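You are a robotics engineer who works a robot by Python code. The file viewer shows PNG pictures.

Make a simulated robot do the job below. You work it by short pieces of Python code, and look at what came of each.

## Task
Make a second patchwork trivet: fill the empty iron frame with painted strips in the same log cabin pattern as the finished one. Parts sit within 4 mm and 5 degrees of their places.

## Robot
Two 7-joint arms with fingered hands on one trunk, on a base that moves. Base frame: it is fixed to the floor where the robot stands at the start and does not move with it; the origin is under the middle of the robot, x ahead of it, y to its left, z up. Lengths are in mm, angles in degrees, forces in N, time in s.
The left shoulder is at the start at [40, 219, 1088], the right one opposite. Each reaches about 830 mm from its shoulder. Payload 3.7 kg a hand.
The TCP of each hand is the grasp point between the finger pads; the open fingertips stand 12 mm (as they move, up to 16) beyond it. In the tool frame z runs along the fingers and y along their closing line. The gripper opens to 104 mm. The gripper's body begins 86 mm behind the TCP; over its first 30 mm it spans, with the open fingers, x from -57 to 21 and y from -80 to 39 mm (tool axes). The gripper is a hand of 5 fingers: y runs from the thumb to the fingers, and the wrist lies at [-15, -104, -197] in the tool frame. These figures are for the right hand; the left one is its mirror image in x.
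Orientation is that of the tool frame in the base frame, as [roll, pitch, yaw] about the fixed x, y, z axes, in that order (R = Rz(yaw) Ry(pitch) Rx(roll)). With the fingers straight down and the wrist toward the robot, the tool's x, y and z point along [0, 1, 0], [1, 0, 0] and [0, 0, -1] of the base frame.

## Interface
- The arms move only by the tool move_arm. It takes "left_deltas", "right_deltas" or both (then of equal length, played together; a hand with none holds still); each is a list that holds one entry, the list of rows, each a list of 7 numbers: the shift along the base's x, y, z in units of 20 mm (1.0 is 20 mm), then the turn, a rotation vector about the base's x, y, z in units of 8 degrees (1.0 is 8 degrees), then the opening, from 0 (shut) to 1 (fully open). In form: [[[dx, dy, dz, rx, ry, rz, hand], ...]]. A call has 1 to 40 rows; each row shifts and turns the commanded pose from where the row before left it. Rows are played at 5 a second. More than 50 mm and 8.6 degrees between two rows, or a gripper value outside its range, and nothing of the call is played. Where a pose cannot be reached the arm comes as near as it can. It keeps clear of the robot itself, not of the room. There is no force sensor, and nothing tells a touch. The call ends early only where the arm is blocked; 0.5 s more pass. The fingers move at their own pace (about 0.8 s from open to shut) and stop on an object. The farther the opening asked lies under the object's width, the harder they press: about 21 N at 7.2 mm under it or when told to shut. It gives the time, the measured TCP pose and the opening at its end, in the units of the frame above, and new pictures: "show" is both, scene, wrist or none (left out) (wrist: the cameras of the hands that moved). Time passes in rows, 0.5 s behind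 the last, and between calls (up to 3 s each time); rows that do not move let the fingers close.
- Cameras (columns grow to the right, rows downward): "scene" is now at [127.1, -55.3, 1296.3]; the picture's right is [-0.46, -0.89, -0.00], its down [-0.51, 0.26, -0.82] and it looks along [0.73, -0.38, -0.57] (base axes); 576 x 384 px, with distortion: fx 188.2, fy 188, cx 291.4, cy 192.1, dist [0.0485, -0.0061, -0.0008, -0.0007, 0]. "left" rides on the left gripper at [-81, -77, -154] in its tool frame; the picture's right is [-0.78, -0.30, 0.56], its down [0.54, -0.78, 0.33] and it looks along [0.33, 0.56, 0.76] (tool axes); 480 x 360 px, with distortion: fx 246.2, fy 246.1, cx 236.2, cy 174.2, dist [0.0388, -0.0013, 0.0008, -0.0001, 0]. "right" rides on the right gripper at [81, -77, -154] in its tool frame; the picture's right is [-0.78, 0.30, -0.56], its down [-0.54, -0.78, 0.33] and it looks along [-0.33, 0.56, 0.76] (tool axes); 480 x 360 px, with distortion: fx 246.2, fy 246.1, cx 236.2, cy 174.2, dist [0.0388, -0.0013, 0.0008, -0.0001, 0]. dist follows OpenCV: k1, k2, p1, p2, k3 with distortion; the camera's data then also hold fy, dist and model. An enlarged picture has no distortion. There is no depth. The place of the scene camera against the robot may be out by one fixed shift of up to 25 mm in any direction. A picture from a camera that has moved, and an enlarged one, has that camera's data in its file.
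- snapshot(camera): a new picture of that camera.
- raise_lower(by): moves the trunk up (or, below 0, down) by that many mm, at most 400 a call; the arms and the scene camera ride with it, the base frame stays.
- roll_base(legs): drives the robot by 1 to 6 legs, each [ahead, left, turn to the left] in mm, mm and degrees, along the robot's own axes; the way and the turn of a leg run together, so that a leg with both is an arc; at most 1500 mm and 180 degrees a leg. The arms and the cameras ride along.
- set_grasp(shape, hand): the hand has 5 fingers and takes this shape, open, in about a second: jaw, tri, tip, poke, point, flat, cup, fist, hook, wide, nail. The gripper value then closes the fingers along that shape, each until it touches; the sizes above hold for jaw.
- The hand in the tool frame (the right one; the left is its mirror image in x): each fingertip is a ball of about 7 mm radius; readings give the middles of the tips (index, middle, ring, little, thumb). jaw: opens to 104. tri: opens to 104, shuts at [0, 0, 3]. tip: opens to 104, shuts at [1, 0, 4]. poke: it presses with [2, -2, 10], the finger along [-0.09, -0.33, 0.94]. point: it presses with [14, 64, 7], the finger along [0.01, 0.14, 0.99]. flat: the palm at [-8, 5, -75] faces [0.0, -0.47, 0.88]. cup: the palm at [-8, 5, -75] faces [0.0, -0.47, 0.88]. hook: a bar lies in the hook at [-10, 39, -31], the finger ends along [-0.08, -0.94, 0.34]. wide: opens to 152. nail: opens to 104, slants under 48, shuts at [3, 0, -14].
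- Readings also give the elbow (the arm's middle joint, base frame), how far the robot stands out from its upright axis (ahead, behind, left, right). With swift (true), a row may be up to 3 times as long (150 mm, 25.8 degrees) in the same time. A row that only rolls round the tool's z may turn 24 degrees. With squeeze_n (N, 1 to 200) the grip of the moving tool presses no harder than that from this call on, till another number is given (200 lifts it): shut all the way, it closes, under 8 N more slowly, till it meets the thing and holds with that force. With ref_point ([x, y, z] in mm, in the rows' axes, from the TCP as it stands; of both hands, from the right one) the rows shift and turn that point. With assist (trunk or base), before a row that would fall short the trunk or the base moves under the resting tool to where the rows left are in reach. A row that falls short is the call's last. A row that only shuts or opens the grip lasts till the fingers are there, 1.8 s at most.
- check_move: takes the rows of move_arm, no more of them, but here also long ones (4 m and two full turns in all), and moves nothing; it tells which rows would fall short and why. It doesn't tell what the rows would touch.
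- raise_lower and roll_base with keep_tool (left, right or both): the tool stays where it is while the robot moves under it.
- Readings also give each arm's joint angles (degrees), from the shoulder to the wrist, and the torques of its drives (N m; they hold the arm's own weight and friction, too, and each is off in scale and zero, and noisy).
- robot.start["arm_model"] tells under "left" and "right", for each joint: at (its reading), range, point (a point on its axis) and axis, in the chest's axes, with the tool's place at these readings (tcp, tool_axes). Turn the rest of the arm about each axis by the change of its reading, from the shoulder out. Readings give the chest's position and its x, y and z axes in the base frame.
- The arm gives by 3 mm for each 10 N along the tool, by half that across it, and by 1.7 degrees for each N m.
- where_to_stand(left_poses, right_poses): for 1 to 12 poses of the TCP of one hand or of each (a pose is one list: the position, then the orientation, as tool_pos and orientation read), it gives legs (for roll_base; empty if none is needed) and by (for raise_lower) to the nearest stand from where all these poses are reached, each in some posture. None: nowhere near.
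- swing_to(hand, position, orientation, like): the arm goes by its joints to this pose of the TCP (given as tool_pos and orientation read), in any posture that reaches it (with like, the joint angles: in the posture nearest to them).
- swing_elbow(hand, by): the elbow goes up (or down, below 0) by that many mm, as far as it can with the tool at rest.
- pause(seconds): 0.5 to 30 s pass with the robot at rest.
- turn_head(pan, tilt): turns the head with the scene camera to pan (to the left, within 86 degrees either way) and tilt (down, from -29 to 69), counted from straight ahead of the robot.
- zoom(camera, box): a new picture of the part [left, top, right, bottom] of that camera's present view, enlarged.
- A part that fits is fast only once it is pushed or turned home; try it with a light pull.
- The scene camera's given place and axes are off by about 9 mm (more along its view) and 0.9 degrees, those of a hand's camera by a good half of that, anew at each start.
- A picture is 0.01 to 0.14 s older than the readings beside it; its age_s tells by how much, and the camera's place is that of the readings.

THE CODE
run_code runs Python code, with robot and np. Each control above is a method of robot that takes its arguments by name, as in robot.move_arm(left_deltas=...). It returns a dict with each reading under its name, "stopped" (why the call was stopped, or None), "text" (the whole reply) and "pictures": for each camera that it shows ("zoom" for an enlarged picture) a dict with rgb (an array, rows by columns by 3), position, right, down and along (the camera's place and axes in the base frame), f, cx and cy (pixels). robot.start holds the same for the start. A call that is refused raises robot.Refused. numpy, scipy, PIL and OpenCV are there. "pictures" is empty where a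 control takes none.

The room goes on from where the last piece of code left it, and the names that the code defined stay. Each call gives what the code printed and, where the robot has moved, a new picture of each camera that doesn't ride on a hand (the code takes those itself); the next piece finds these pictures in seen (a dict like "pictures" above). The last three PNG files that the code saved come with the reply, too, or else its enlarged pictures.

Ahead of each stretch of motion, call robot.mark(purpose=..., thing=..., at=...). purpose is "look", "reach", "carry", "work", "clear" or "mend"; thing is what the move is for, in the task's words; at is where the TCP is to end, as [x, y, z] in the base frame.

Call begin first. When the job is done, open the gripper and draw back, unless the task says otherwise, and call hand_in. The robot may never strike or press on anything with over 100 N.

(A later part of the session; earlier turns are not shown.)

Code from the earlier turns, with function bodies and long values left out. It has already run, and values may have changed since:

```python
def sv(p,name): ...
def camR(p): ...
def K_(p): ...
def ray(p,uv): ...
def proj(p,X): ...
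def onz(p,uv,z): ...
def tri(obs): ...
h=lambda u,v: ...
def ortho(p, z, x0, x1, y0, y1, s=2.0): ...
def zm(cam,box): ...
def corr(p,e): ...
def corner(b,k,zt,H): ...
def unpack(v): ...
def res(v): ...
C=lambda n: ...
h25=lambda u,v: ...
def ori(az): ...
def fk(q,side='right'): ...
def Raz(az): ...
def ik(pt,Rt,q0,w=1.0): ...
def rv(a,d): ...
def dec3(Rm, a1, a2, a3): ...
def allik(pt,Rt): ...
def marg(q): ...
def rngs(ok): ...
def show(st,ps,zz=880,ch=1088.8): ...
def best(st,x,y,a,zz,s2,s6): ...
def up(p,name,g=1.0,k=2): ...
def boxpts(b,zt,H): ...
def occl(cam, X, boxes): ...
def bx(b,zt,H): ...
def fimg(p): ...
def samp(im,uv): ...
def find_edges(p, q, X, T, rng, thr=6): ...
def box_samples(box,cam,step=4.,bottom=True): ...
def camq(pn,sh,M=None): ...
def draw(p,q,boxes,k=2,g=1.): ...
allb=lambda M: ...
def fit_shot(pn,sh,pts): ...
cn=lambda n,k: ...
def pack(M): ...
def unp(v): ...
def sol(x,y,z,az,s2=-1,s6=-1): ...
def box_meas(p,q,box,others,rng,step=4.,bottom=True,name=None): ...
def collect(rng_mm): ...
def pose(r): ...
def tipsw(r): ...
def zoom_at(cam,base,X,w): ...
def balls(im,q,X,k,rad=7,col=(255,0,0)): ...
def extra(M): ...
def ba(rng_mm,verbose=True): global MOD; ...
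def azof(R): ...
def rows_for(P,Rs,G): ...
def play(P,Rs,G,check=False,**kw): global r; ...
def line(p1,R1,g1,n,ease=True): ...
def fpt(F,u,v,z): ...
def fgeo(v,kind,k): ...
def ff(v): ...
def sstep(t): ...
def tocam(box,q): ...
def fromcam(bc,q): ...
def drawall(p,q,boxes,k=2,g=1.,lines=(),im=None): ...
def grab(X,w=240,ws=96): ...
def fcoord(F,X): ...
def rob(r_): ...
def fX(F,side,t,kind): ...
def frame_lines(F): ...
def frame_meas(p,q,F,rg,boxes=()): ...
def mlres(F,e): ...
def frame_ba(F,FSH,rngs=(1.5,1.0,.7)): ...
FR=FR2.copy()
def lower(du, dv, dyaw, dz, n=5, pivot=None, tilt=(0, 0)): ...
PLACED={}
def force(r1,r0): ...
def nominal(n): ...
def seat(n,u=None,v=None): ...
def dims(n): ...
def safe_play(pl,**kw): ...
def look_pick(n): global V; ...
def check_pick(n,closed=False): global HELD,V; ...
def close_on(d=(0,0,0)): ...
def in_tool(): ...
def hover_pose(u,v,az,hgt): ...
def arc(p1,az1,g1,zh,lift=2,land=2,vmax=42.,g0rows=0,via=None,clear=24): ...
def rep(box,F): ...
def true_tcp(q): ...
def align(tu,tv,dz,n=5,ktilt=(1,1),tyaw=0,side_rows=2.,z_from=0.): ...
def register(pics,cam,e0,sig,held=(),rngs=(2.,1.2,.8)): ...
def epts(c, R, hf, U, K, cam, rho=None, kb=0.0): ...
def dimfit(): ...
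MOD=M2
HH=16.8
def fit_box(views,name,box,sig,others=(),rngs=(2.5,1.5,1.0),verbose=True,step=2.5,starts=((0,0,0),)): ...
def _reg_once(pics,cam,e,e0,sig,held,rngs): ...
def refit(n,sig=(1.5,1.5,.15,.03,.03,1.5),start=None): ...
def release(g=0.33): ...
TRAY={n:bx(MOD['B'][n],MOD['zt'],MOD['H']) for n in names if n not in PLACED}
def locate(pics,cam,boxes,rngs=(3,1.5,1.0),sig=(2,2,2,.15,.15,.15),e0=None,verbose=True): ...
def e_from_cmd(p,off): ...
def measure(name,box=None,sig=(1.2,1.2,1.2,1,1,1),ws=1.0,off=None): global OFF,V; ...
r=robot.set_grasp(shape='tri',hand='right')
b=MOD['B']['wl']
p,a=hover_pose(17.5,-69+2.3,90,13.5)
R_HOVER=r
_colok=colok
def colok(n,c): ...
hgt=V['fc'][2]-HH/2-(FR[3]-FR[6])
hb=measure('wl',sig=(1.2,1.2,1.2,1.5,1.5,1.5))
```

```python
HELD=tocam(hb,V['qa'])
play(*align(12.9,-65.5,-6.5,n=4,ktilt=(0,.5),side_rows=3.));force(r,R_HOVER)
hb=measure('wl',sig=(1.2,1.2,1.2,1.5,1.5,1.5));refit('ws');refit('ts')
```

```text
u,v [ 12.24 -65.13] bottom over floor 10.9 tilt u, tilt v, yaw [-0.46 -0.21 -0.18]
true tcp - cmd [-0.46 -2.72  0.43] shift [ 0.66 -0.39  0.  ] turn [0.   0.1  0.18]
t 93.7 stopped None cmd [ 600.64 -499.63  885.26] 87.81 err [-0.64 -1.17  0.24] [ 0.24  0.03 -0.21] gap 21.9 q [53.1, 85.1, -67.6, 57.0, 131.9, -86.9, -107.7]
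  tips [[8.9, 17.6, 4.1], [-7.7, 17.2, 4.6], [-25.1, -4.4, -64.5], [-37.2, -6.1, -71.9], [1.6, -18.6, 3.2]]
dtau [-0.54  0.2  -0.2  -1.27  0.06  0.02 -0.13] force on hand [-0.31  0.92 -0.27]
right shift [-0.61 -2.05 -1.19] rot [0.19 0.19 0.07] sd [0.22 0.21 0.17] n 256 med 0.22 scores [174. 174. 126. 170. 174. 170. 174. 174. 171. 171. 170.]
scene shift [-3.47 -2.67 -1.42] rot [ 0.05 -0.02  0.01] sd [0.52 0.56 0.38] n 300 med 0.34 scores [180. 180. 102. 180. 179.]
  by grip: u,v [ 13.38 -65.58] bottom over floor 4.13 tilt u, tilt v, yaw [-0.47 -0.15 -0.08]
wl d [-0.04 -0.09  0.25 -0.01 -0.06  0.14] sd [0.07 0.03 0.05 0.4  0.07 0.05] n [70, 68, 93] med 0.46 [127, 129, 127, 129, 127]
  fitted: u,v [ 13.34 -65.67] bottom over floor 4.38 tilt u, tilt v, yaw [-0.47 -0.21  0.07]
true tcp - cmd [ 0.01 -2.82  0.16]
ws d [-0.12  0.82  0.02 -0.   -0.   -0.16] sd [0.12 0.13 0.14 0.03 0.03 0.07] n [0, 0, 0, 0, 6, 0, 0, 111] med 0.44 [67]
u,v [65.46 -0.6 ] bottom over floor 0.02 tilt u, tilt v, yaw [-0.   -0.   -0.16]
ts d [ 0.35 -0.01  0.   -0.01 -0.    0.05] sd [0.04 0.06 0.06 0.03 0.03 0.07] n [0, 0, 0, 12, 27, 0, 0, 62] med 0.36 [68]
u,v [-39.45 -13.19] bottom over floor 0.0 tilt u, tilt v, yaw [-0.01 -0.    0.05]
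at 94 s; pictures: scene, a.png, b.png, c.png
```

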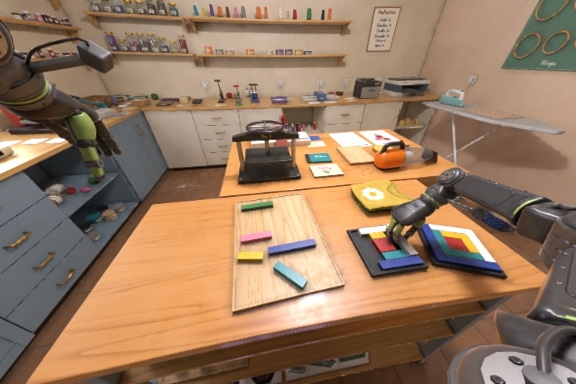

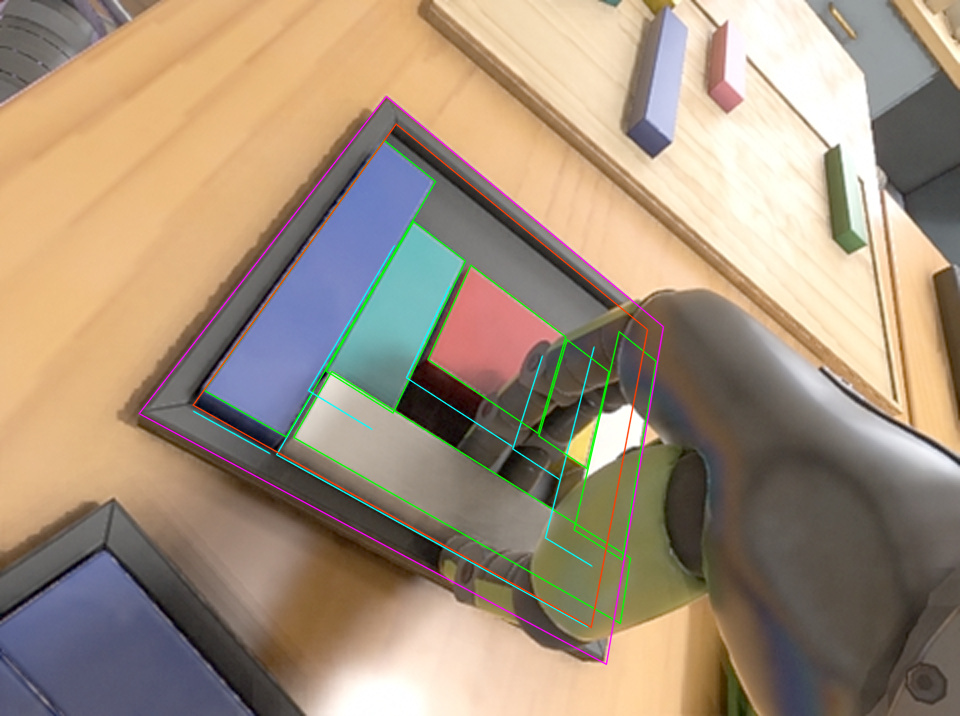

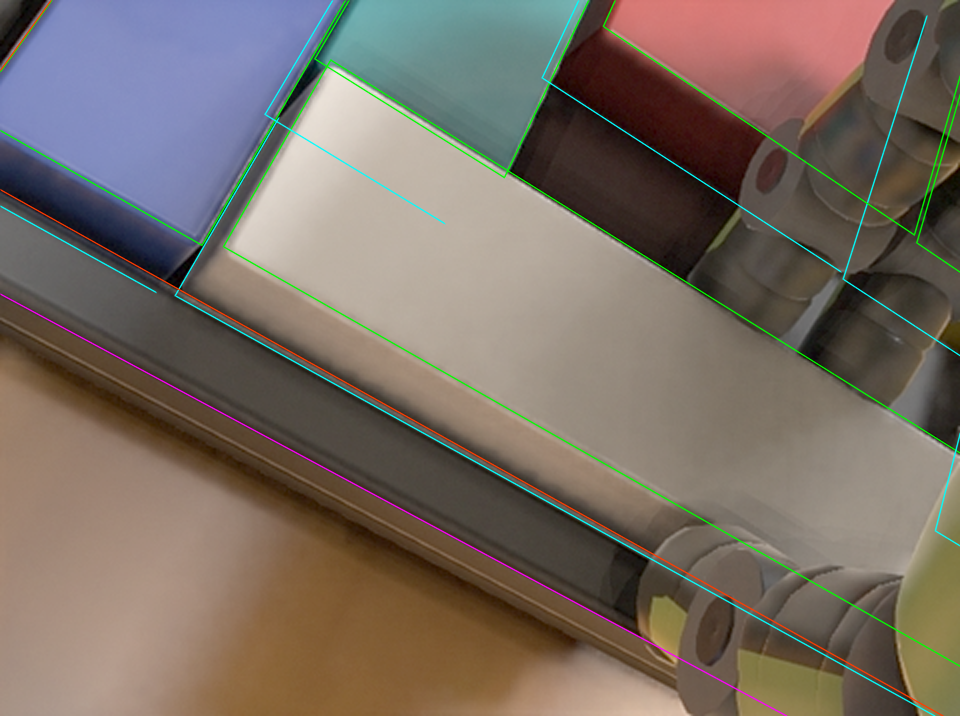

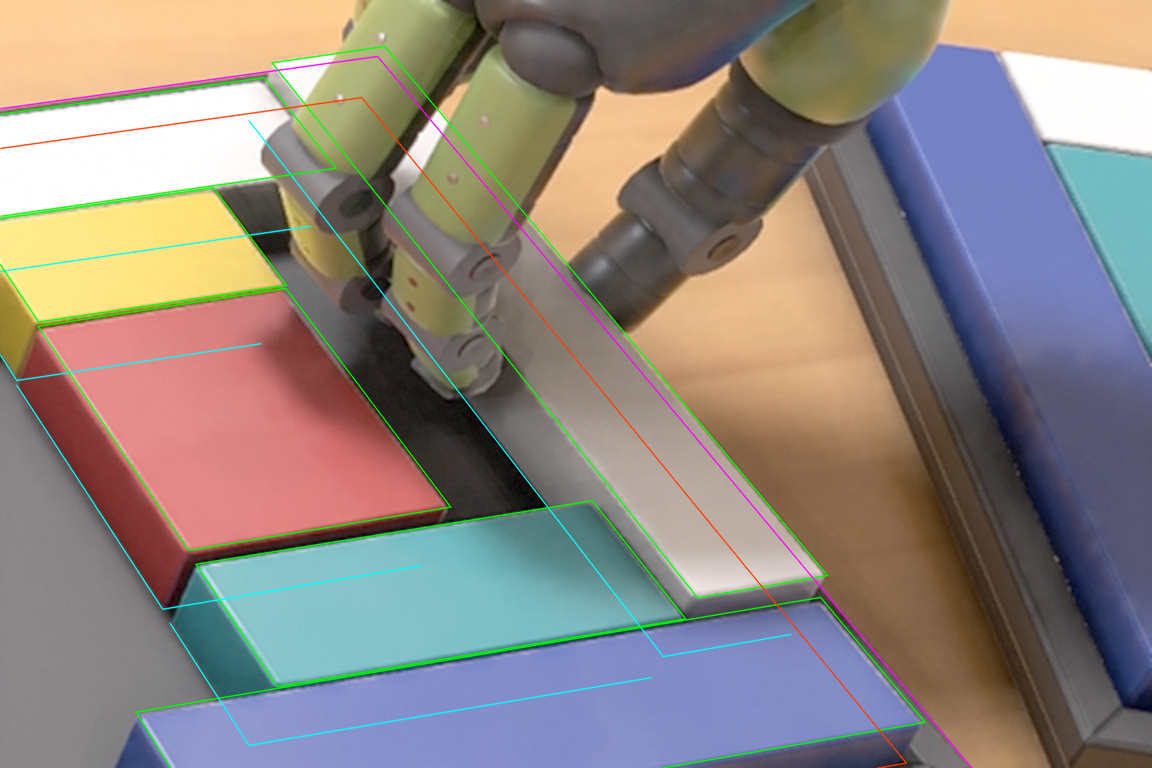

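```python
release(0.285)
hb=measure('wl',box=seat('wl',13.3,-65.6),sig=(1.5,1.5,.5,.3,.3,1.5));refit('wl',start=hb);refit('rd');refit('ys')
```

```text
t 94.8 stopped None cmd [ 600.64 -499.63  885.26] 87.81 err [-0.64 -1.37  0.44] [ 0.24  0.03 -0.21] gap 29.9 q [53.1, 85.1, -67.6, 57.0, 131.9, -86.8, -107.7]
  tips [[9.3, 21.1, 3.6], [-8.5, 21.8, 3.7], [-24.5, -6.9, -59.9], [-37.0, -6.1, -66.9], [0.6, -23.0, 2.9]]
right shift [-0.57 -2.02 -0.96] rot [0.13 0.14 0.05] sd [0.2  0.21 0.18] n 265 med 0.18 scores [201. 173. 150. 182. 200. 182. 135. 187. 191. 198. 200.]
scene shift [-2.67 -2.82 -1.31] rot [-0.   -0.01  0.01] sd [0.51 0.55 0.34] n 306 med 0.32 scores [205. 207. 111. 205. 205.]
wl d [ 0.07 -0.04 -0.04  0.08 -0.08  0.  ] sd [0.09 0.03 0.04 0.24 0.06 0.05] n [73, 72, 87] med 0.39 [143, 143, 142, 142, 142]
  fitted: u,v [ 13.37 -65.64] bottom over floor -0.04 tilt u, tilt v, yaw [ 0.08 -0.07  0.  ]
true tcp - cmd [ 0.   -3.22  0.45]
wl d [ 0.13  0.01 -0.04  0.   -0.01  0.03] sd [0.09 0.03 0.04 0.03 0.03 0.05] n [0, 1, 0, 0, 70, 0, 0, 97] med 0.39 [94]
u,v [ 13.5  -65.62] bottom over floor -0.04 tilt u, tilt v, yaw [ 0.   -0.01  0.03]
rd d [ 0.36  0.23  0.03 -0.01  0.    0.98] sd [0.13 0.04 0.05 0.03 0.03 0.18] n [0, 0, 0, 2, 26, 0, 0, 82] med 0.28 [76]
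u,v [1.45 0.02] bottom over floor 0.03 tilt u, tilt v, yaw [-0.01  0.    0.98]
ys d [ 0.99  0.08  0.16 -0.01 -0.   -0.26] sd [0.11 0.1  0.11 0.03 0.03 0.33] n [0, 0, 0, 0, 23, 0, 0, 44] med 0.58 [33]
u,v [41.04 -0.68] bottom over floor 0.16 tilt u, tilt v, yaw [-0.01 -0.   -0.26]
at 95 s; pictures: scene, a.png, b.png, c.png
```

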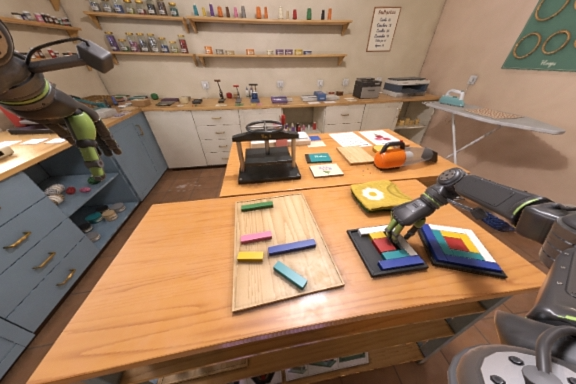

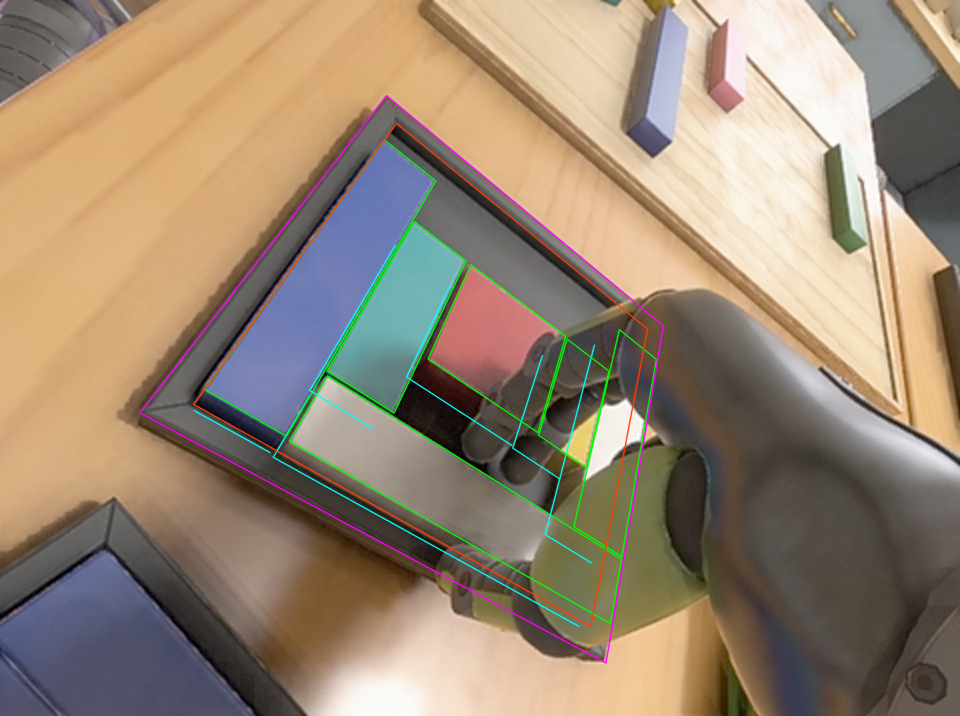

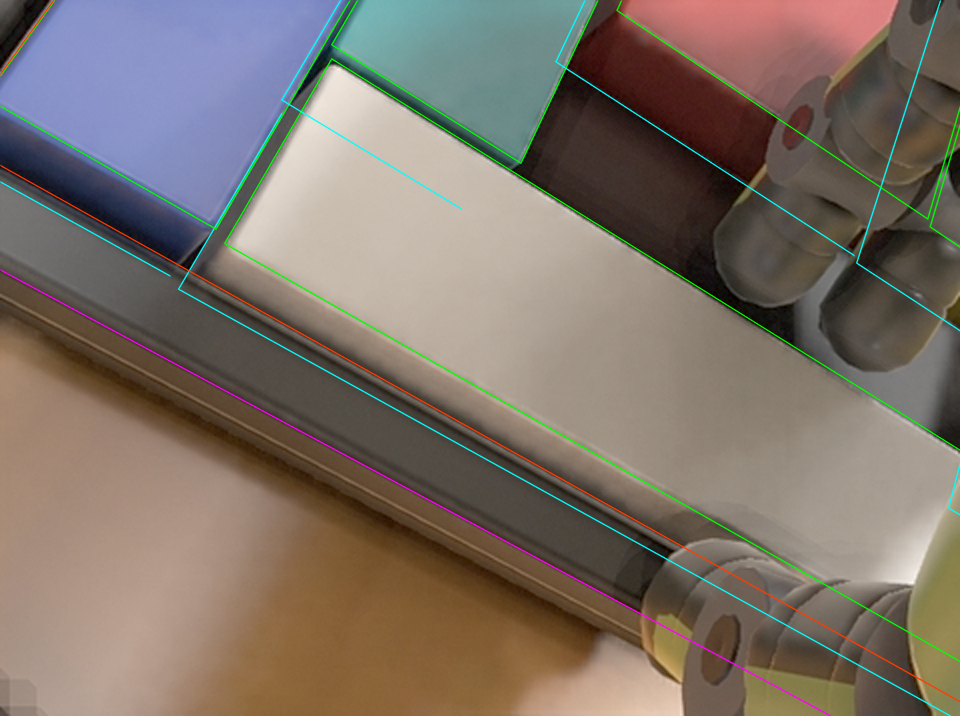

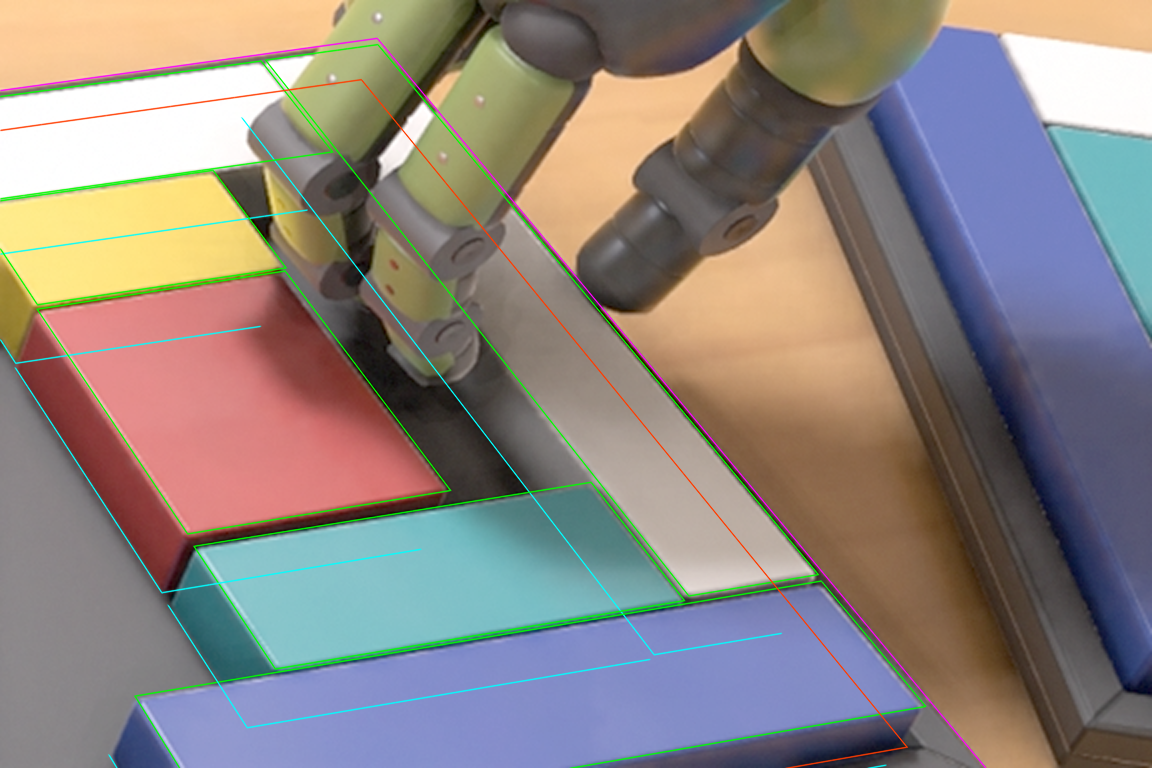

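```python
PLACED['ys']=seat('ys',40.3,-0.75);PLACED['rd']=seat('rd',1.2,-0.1)
TRAY.pop('wl');b=MOD['B']['bl']
robot.mark(purpose="reach",thing="long blue strip",at=[b[0],b[1],884.5])
safe_play(arc([b[0],b[1],884.5],b[2],0.35,928,g0rows=2))
check_pick('bl')
```

```text
t 99.0 stopped None cmd [ 643.23 -142.55  884.5 ] 0.89 err [-0.23 -1.35  1.3 ] [ 0.1  -0.2  -0.09] gap 35.6 q [55.4, 58.3, -66.6, 121.5, 36.0, -82.3, 74.2]
  tips [[8.8, 25.5, 4.3], [-8.1, 25.1, 4.5], [-24.9, -6.8, -55.4], [-36.0, -9.1, -62.1], [0.8, -26.0, 3.2]]
right shift [0.62 1.44 0.34] rot [-0.09 -0.19 -0.04] n 375 med 0.25
scene shift [-3.82 -1.81 -0.51] rot [-0.02 -0.02  0.01] n 321 med 0.21
true tcp [ 643.54 -142.66  886.28] vs cmd [ 0.32 -0.11  1.78] piece in tool [ 0.12 -0.32  3.69]
at 99 s; pictures: scene, a.png, b.png, c.png
```

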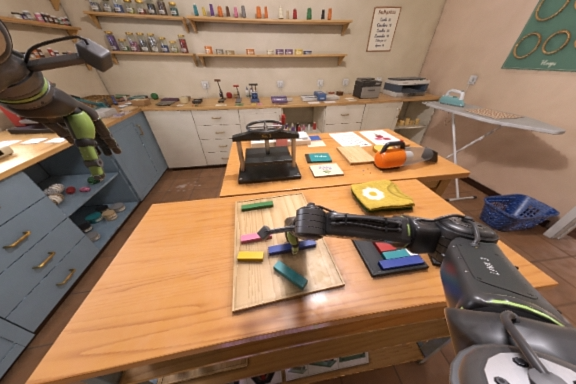

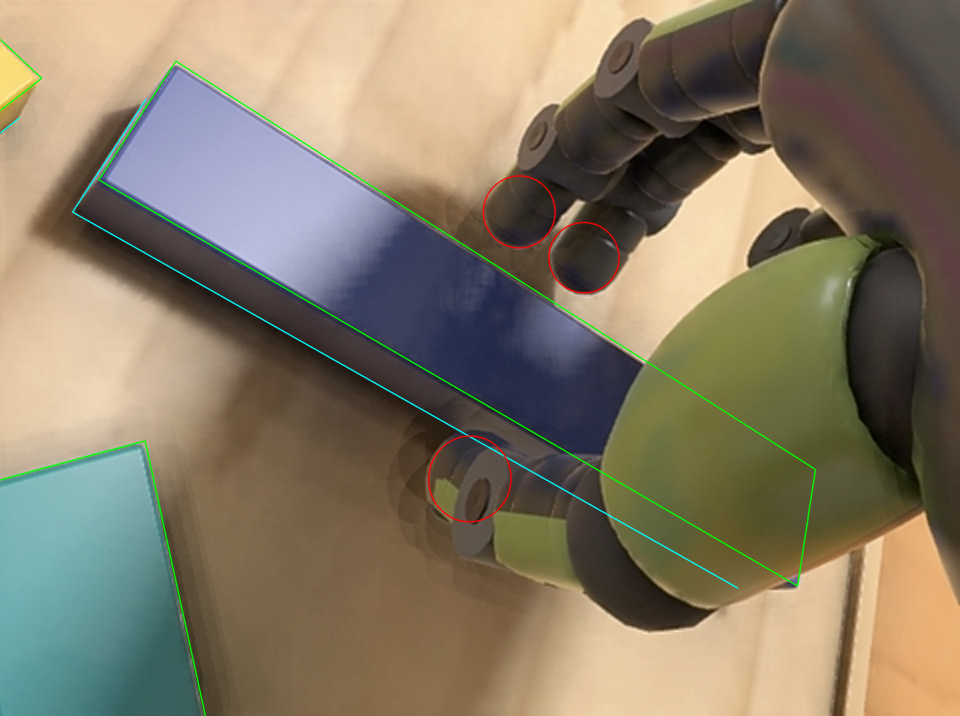

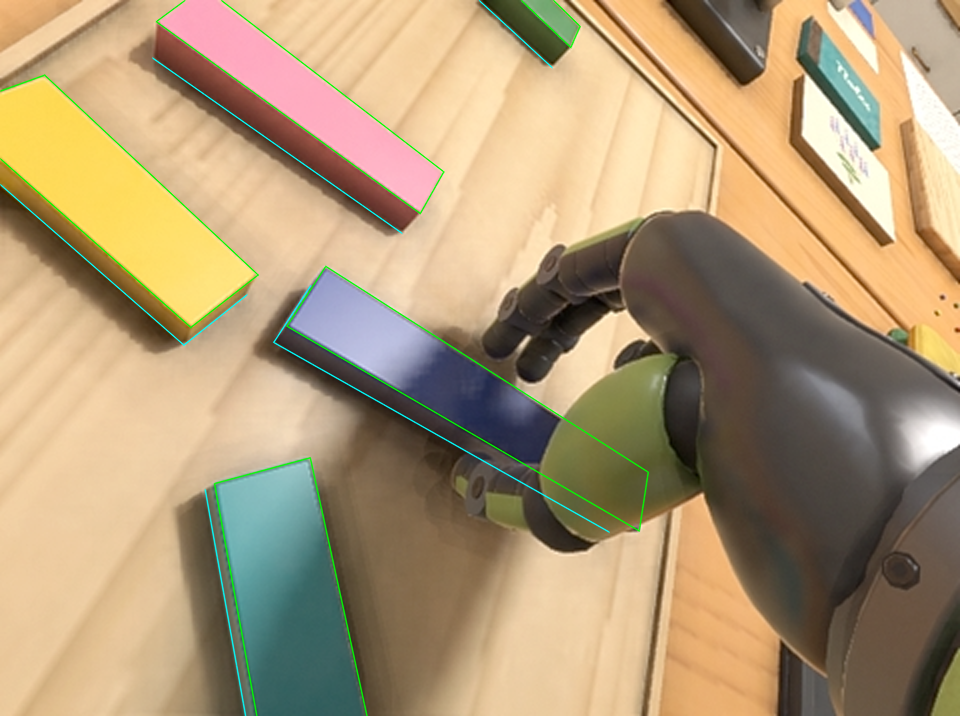

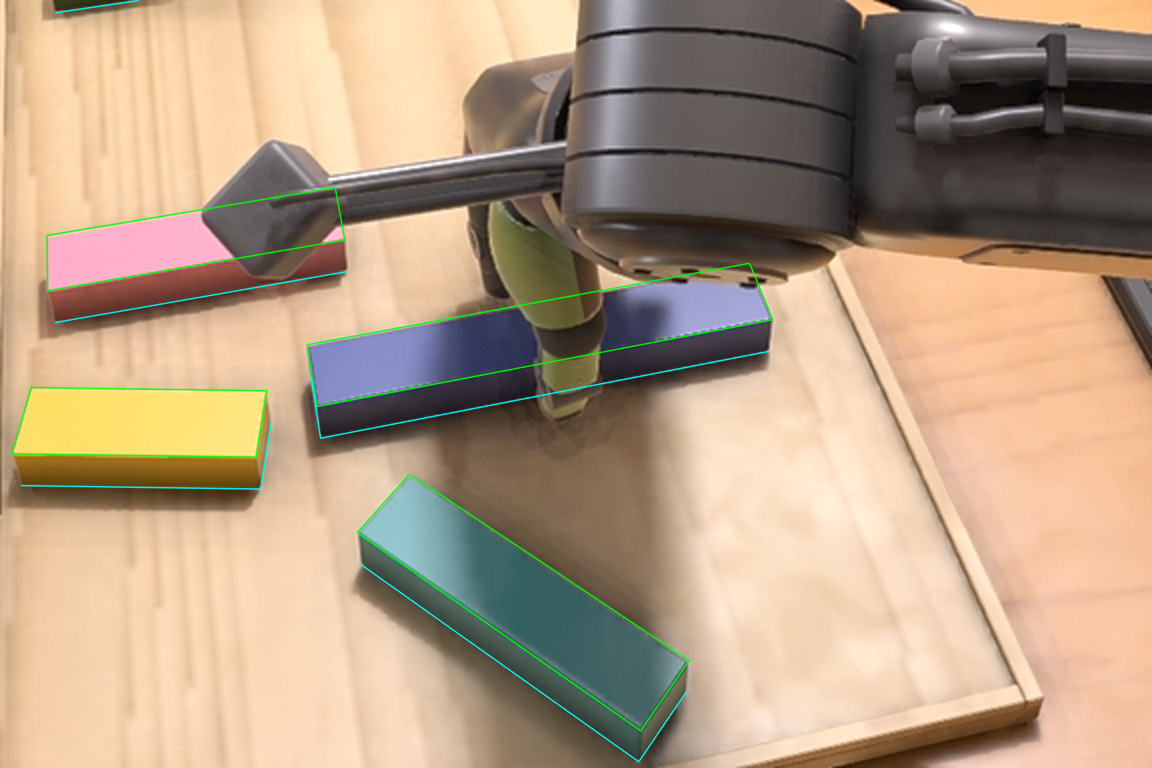

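```python
close_on([0,0,-1.8]);check_pick('bl',True)
assert 17<r['right_finger_gap']<26
p,a=hover_pose(0,68.5+2.5,90,14);print(p,a)
robot.mark(purpose="carry",thing="long blue strip",at=[float(p[0]),float(p[1])-3,885])
safe_play(arc(p,a,0.0,932,land=2,clear=14));R_HOVER=r
hb=measure('bl',sig=(1.2,1.2,1.2,1.5,1.5,1.5),off=[-0.2,-2.5,.3])
```

```text
t 100.6 stopped None cmd [ 643.23 -142.55  882.7 ] 0.89 err [-0.13 -0.85  2.1 ] [ 0.   -0.2   0.01] gap 22.8 q [55.2, 58.5, -66.7, 121.4, 35.8, -82.0, 74.3]
  tips [[9.5, 17.2, 4.2], [-8.4, 16.9, 3.3], [-24.6, -7.2, -57.3], [-36.5, -7.7, -63.8], [0.4, -18.5, 2.9]]
right shift [ 0.94 -0.34  1.01] rot [-0.02 -0.15 -0.11] n 220 med 0.2
scene shift [-3.51 -2.14 -0.54] rot [0.02 0.   0.02] n 231 med 0.24
bl d [-0.11 -0.1  -0.4  -0.92  1.25 -1.02] sd [0.08 0.05 0.12 0.12 0.26 0.08] n [132, 131] med 0.32 [169]
true tcp [ 643.18 -143.36  884.21] vs cmd [-0.05 -0.81  1.51] piece in tool [ 0.71 -0.05  2.03]
[ 592.01 -365.77  895.94] 88.97358072053058
t 104.7 stopped None cmd [ 592.01 -365.77  895.94] 88.97 err [ 0.09 -1.93  1.36] [ 0.2  -0.1  -0.27] gap 21.8 q [52.0, 89.6, -65.6, 89.4, 128.2, -69.8, -85.9]
  tips [[7.9, 17.0, 3.2], [-8.4, 16.9, 3.3], [-25.8, -4.2, -64.8], [-35.9, -5.5, -71.2], [-0.4, -19.3, 1.6]]
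right shift [ 0.64 -2.05 -1.99] rot [-0.06  0.22 -0.07] sd [0.26 0.3  0.17] n 175 med 0.51 scores [91. 60. 48. 91. 91. 87. 50. 90. 52. 91. 89.]
scene shift [-2.85 -2.37 -1.34] rot [ 0.01 -0.   -0.02] sd [0.49 0.56 0.46] n 284 med 0.31 scores [193. 198. 104. 193. 193.]
  by grip: u,v [ 0.03 67.74] bottom over floor 15.08 tilt u, tilt v, yaw [-1.11 -1.13 -0.27]
bl d [-0.14 -0.69  1.53 -0.94  0.28  0.75] sd [0.04 0.03 0.06 0.31 0.08 0.04] n [101, 113, 127] med 0.44 [192, 192, 192, 194, 194]
  fitted: u,v [-0.09 67.05] bottom over floor 16.61 tilt u, tilt v, yaw [-2.05 -0.9   0.48]
true tcp - cmd [-0.13 -3.28  1.08]
at 105 s; pictures: scene, a.png, b.png, c.png
```

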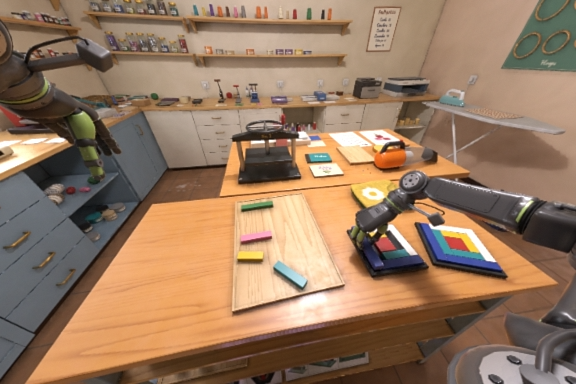

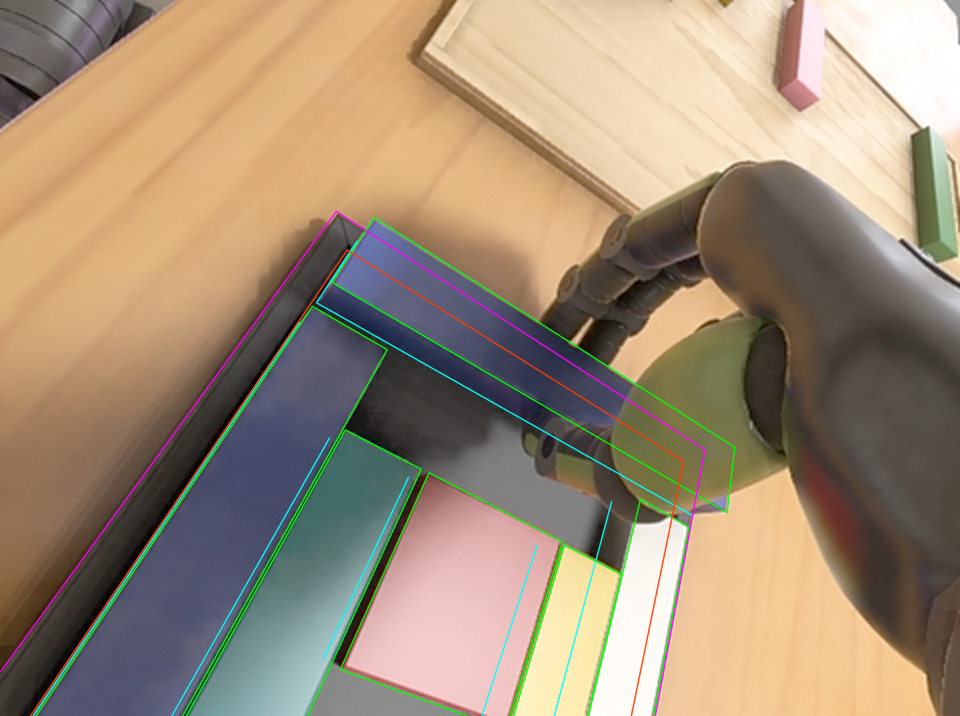

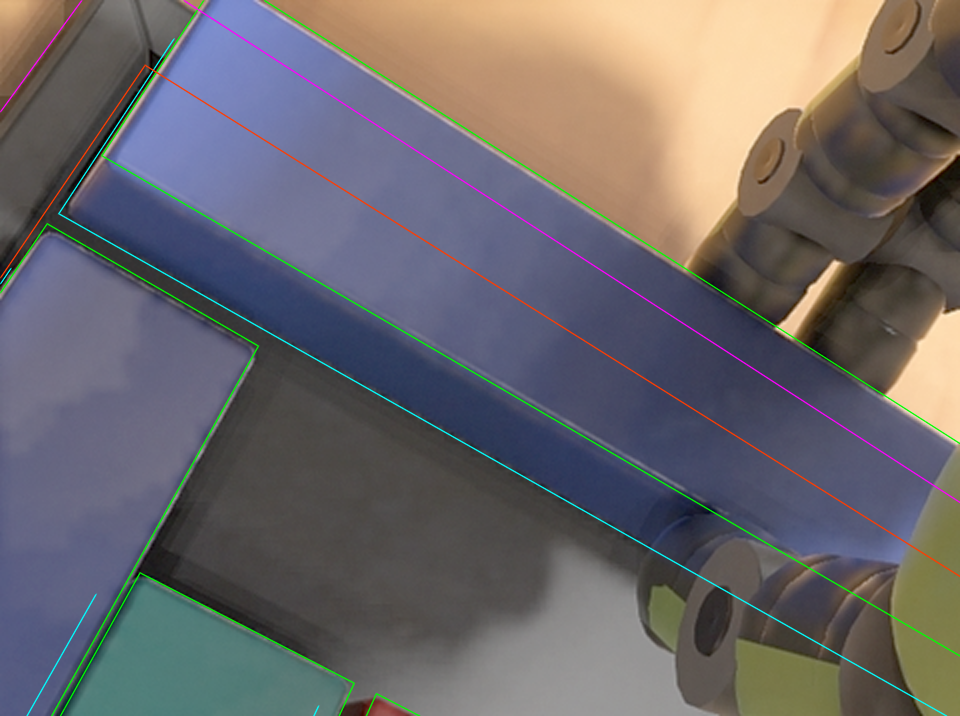

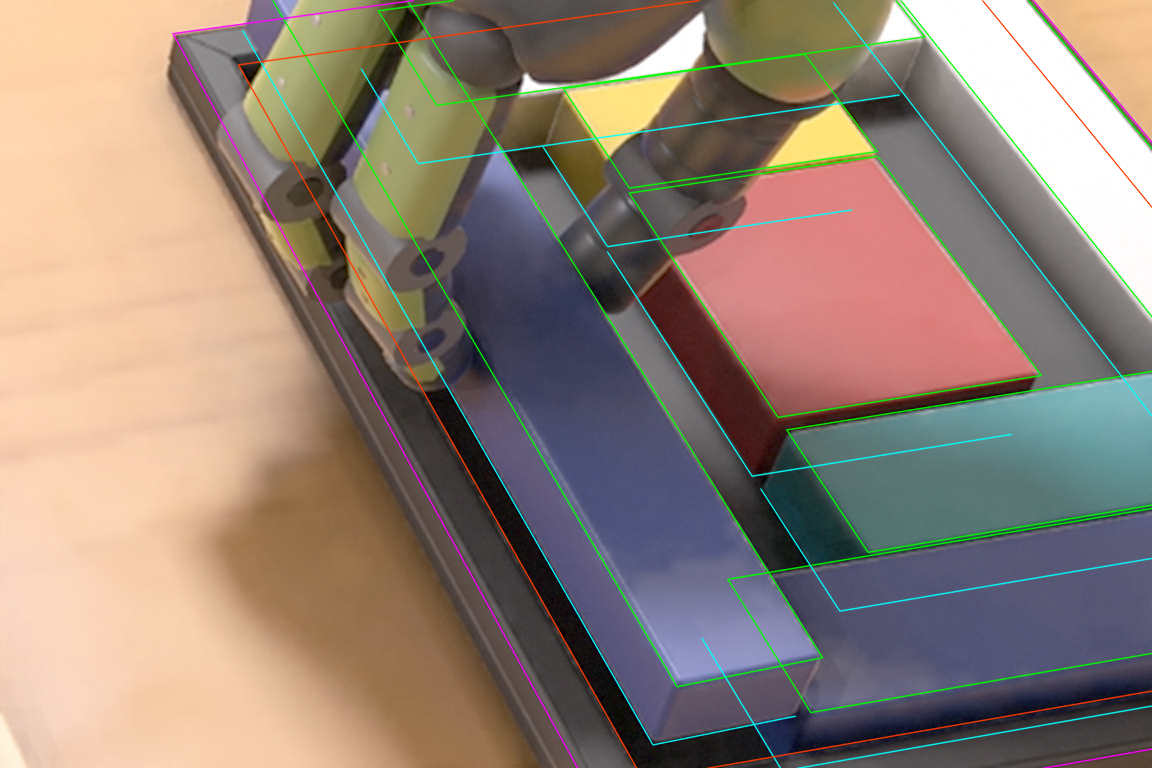

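```python
def colok(n,c):
    R_,G_,B_=c[...,0]+1,c[...,1]+1,c[...,2]+1;k=n[0]
    if k=='w': return (B_>0.64*R_)&(G_>0.78*R_)&(G_<1.06*R_)&(R_>62)&(B_<1.15*R_)
    if k=='r': return (R_>1.15*G_)&(R_>45)&(G_<1.22*B_)
    if k=='y': return (B_<0.78*G_)&(R_>G_)&(G_>0.62*R_)&(R_>70)
    if k=='t': return (G_>1.08*R_)&(B_>1.02*R_)&(G_>0.85*B_)
    if k=='b': return (B_>1.12*R_)&(B_>1.1*G_)
    return _colok(n,c)
hb=measure('bl',sig=(1.2,1.2,1.2,1.5,1.5,1.5),off=[-0.2,-2.5,.6])
for n in ('bs','ts','rd','ys','ws'): 
    old=PLACED[n];refit(n);PLACED[n]=old
```

```text
right shift [ 0.75 -2.16 -1.85] rot [-0.06  0.19 -0.02] sd [0.25 0.29 0.16] n 199 med 0.41 scores [113.  67.  58. 110. 114. 109.  58. 109.  59. 112. 104.]
scene shift [-2.81 -2.36 -1.31] rot [ 0.    0.   -0.02] sd [0.49 0.56 0.46] n 286 med 0.32 scores [193. 199. 107. 193. 193.]
  by grip: u,v [ 0.05 67.6 ] bottom over floor 15.16 tilt u, tilt v, yaw [-1.11 -1.08 -0.3 ]
bl d [-0.12 -0.61  1.38 -0.85  0.22  0.73] sd [0.04 0.03 0.06 0.3  0.08 0.04] n [103, 117, 127] med 0.42 [199, 197, 197, 199, 197]
  fitted: u,v [-0.04 66.99] bottom over floor 16.55 tilt u, tilt v, yaw [-1.96 -0.91  0.44]
true tcp - cmd [-0.1  -3.43  1.17]
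bs d [-0.31 -0.15  0.56 -0.02 -0.01 -0.09] sd [0.03 0.06 0.06 0.03 0.03 0.04] n [0, 40, 50, 0, 1, 0, 0, 113] med 0.49 [101]
u,v [-65.51 -13.1 ] bottom over floor 0.56 tilt u, tilt v, yaw [-0.02 -0.01 -0.09]
ts d [ 0.07  0.01  0.09 -0.01 -0.    0.  ] sd [0.05 0.04 0.08 0.03 0.03 0.07] n [0, 0, 20, 0, 0, 14, 0, 62] med 0.21 [74]
u,v [-39.38 -13.18] bottom over floor 0.09 tilt u, tilt v, yaw [-0.01 -0.    0.  ]
rd d [ 0.02  0.07  0.06 -0.02  0.01  0.42] sd [0.06 0.03 0.06 0.03 0.03 0.09] n [0, 0, 15, 0, 0, 65, 0, 85] med 0.51 [90]
u,v [ 1.22 -0.03] bottom over floor 0.06 tilt u, tilt v, yaw [-0.02  0.    0.42]
ys d [ 0.1   0.   -0.04 -0.    0.   -0.11] sd [0.14 0.04 0.09 0.03 0.03 0.32] n [0, 0, 0, 0, 0, 29, 0, 27] med 0.13 [44]
u,v [40.4  -0.74] bottom over floor -0.04 tilt u, tilt v, yaw [-0.    0.   -0.11]
ws d [-0.18 -0.43  0.08 -0.    0.   -0.36] sd [0.09 0.08 0.11 0.03 0.03 0.1 ] n [0, 0, 0, 0, 0, 39, 0, 19] med 0.11 [48]
u,v [65.3  -1.04] bottom over floor 0.08 tilt u, tilt v, yaw [-0.    0.   -0.36]
at 105 s; pictures: a.png, b.png, c.png
```

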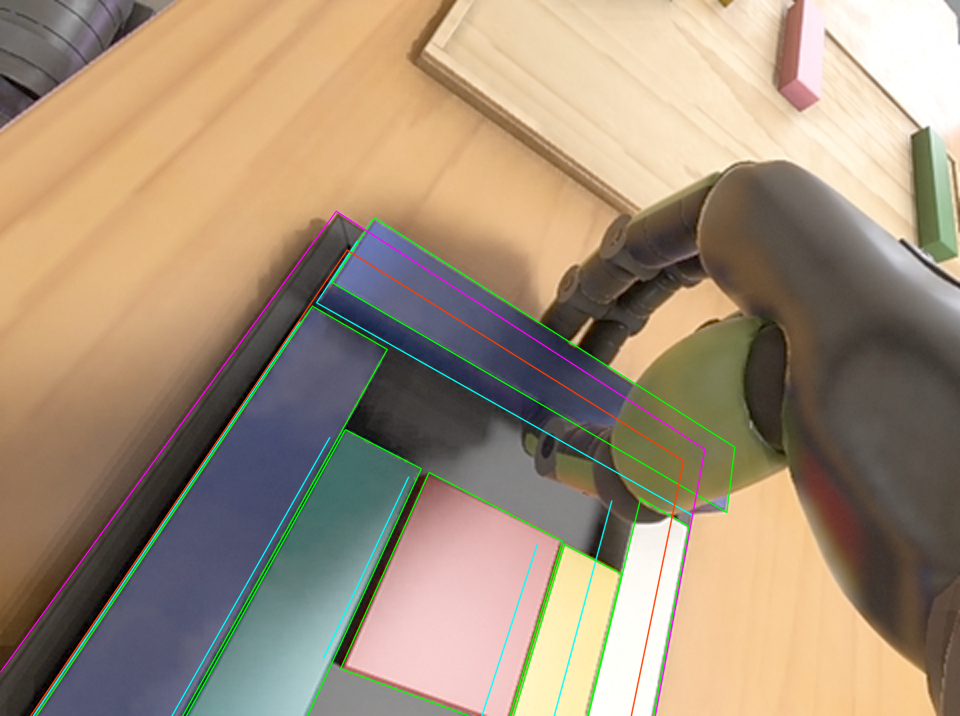

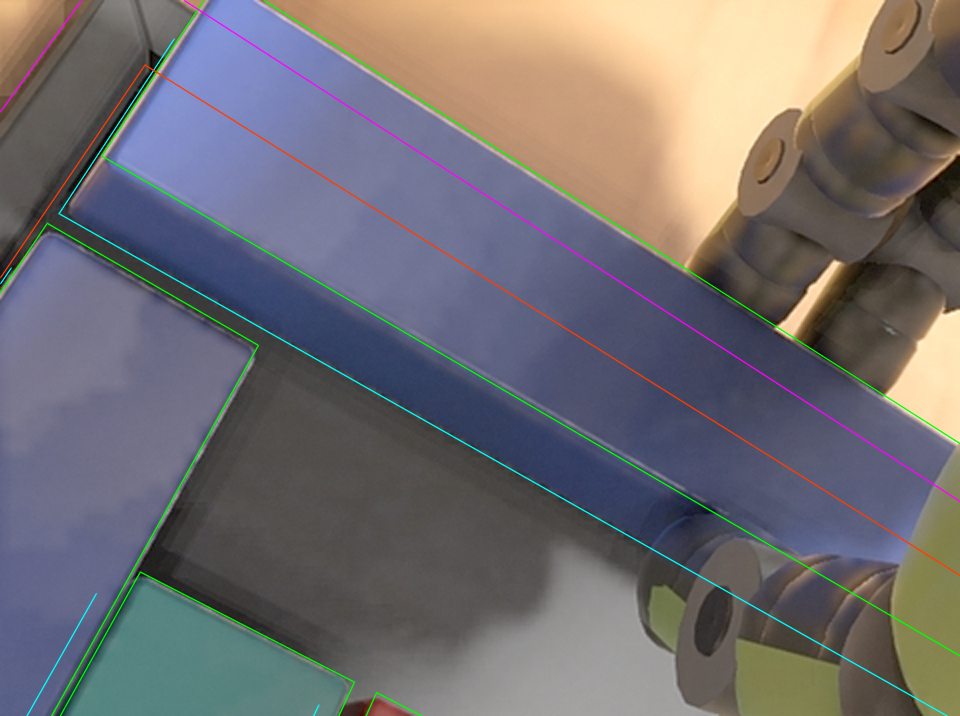

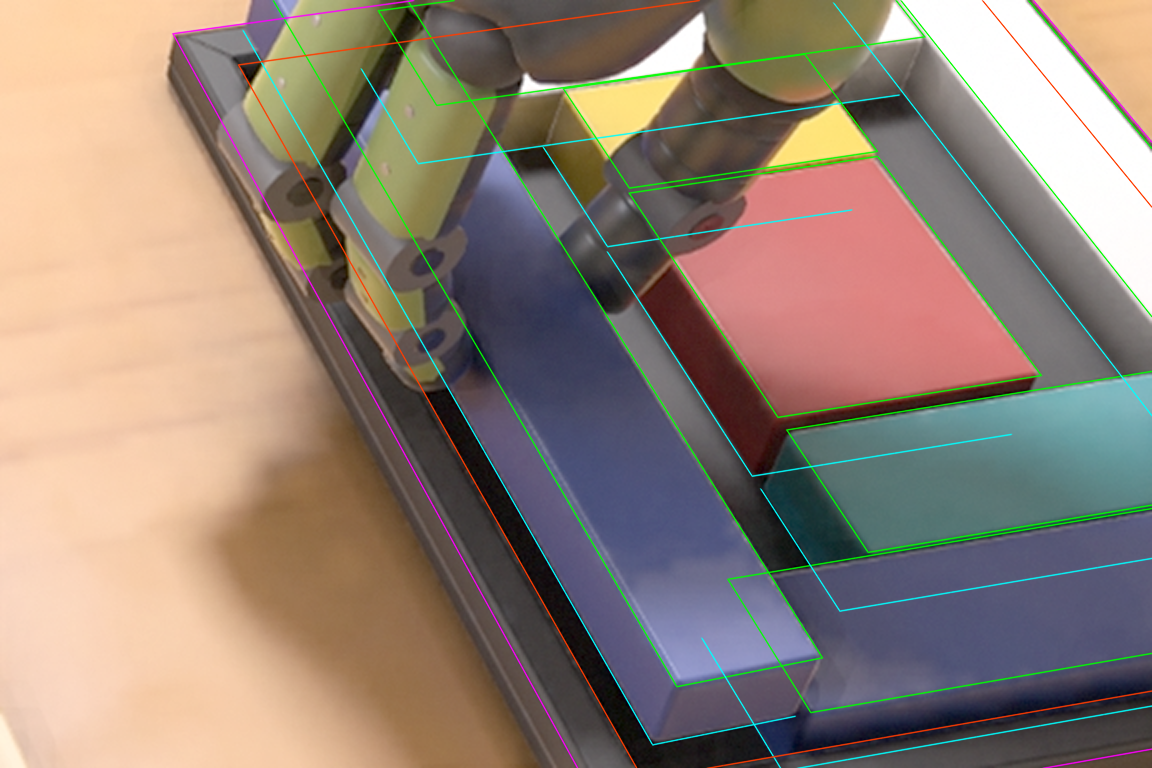

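```python
HELD=tocam(hb,V['qa'])
play(*align(0.0,65.1,-6.0,n=4,ktilt=(.9,1),side_rows=3.,tyaw=.1));force(r,R_HOVER)
hb=measure('bl',sig=(1.2,1.2,1.2,1.5,1.5,1.5))
```

```text
u,v [-0.04 66.99] bottom over floor 16.55 tilt u, tilt v, yaw [-1.96 -0.91  0.44]
true tcp - cmd [-0.1  -3.43  1.17] shift [ 0.11 -2.18  0.  ] turn [ 1.8   0.84 -0.34]
t 105.8 stopped None cmd [ 592.12 -367.95  889.94] 88.62 err [ 0.58 -2.35  0.26] [-0.08  0.12  0.25] gap 21.6 q [51.2, 88.6, -66.1, 86.6, 130.3, -70.6, -88.3]
  tips [[7.9, 17.0, 3.2], [-8.4, 16.9, 3.3], [-25.8, -4.2, -64.8], [-35.9, -5.5, -71.2], [-0.4, -19.3, 1.6]]
dtau [ 0.1  -0.29 -0.27  0.02  0.06 -0.03 -0.06] force on hand [ 0.01 -0.41  0.51]
right shift [-0.32 -1.7  -1.08] rot [ 0.07  0.04 -0.06] sd [0.23 0.25 0.14] n 192 med 0.28 scores [118. 116.  66. 120. 123. 115.  85. 113.  83. 118. 120.]
scene shift [-2.83 -2.37 -1.16] rot [-0.   -0.   -0.02] sd [0.5  0.56 0.44] n 273 med 0.31 scores [184. 189. 105. 184. 183.]
  by grip: u,v [ 0.46 64.54] bottom over floor 10.23 tilt u, tilt v, yaw [-0.4   0.22  0.65]
bl d [ 0.04  0.16 -0.18 -0.2   0.05 -0.42] sd [0.04 0.03 0.05 0.33 0.07 0.04] n [96, 94, 125] med 0.6 [166, 166, 166, 166, 166]
  fitted: u,v [ 0.5 64.7] bottom over floor 10.05 tilt u, tilt v, yaw [-0.6   0.27  0.23]
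true tcp - cmd [ 0.38 -3.96  0.85]
at 106 s; pictures: scene, a.png, b.png, c.png
```

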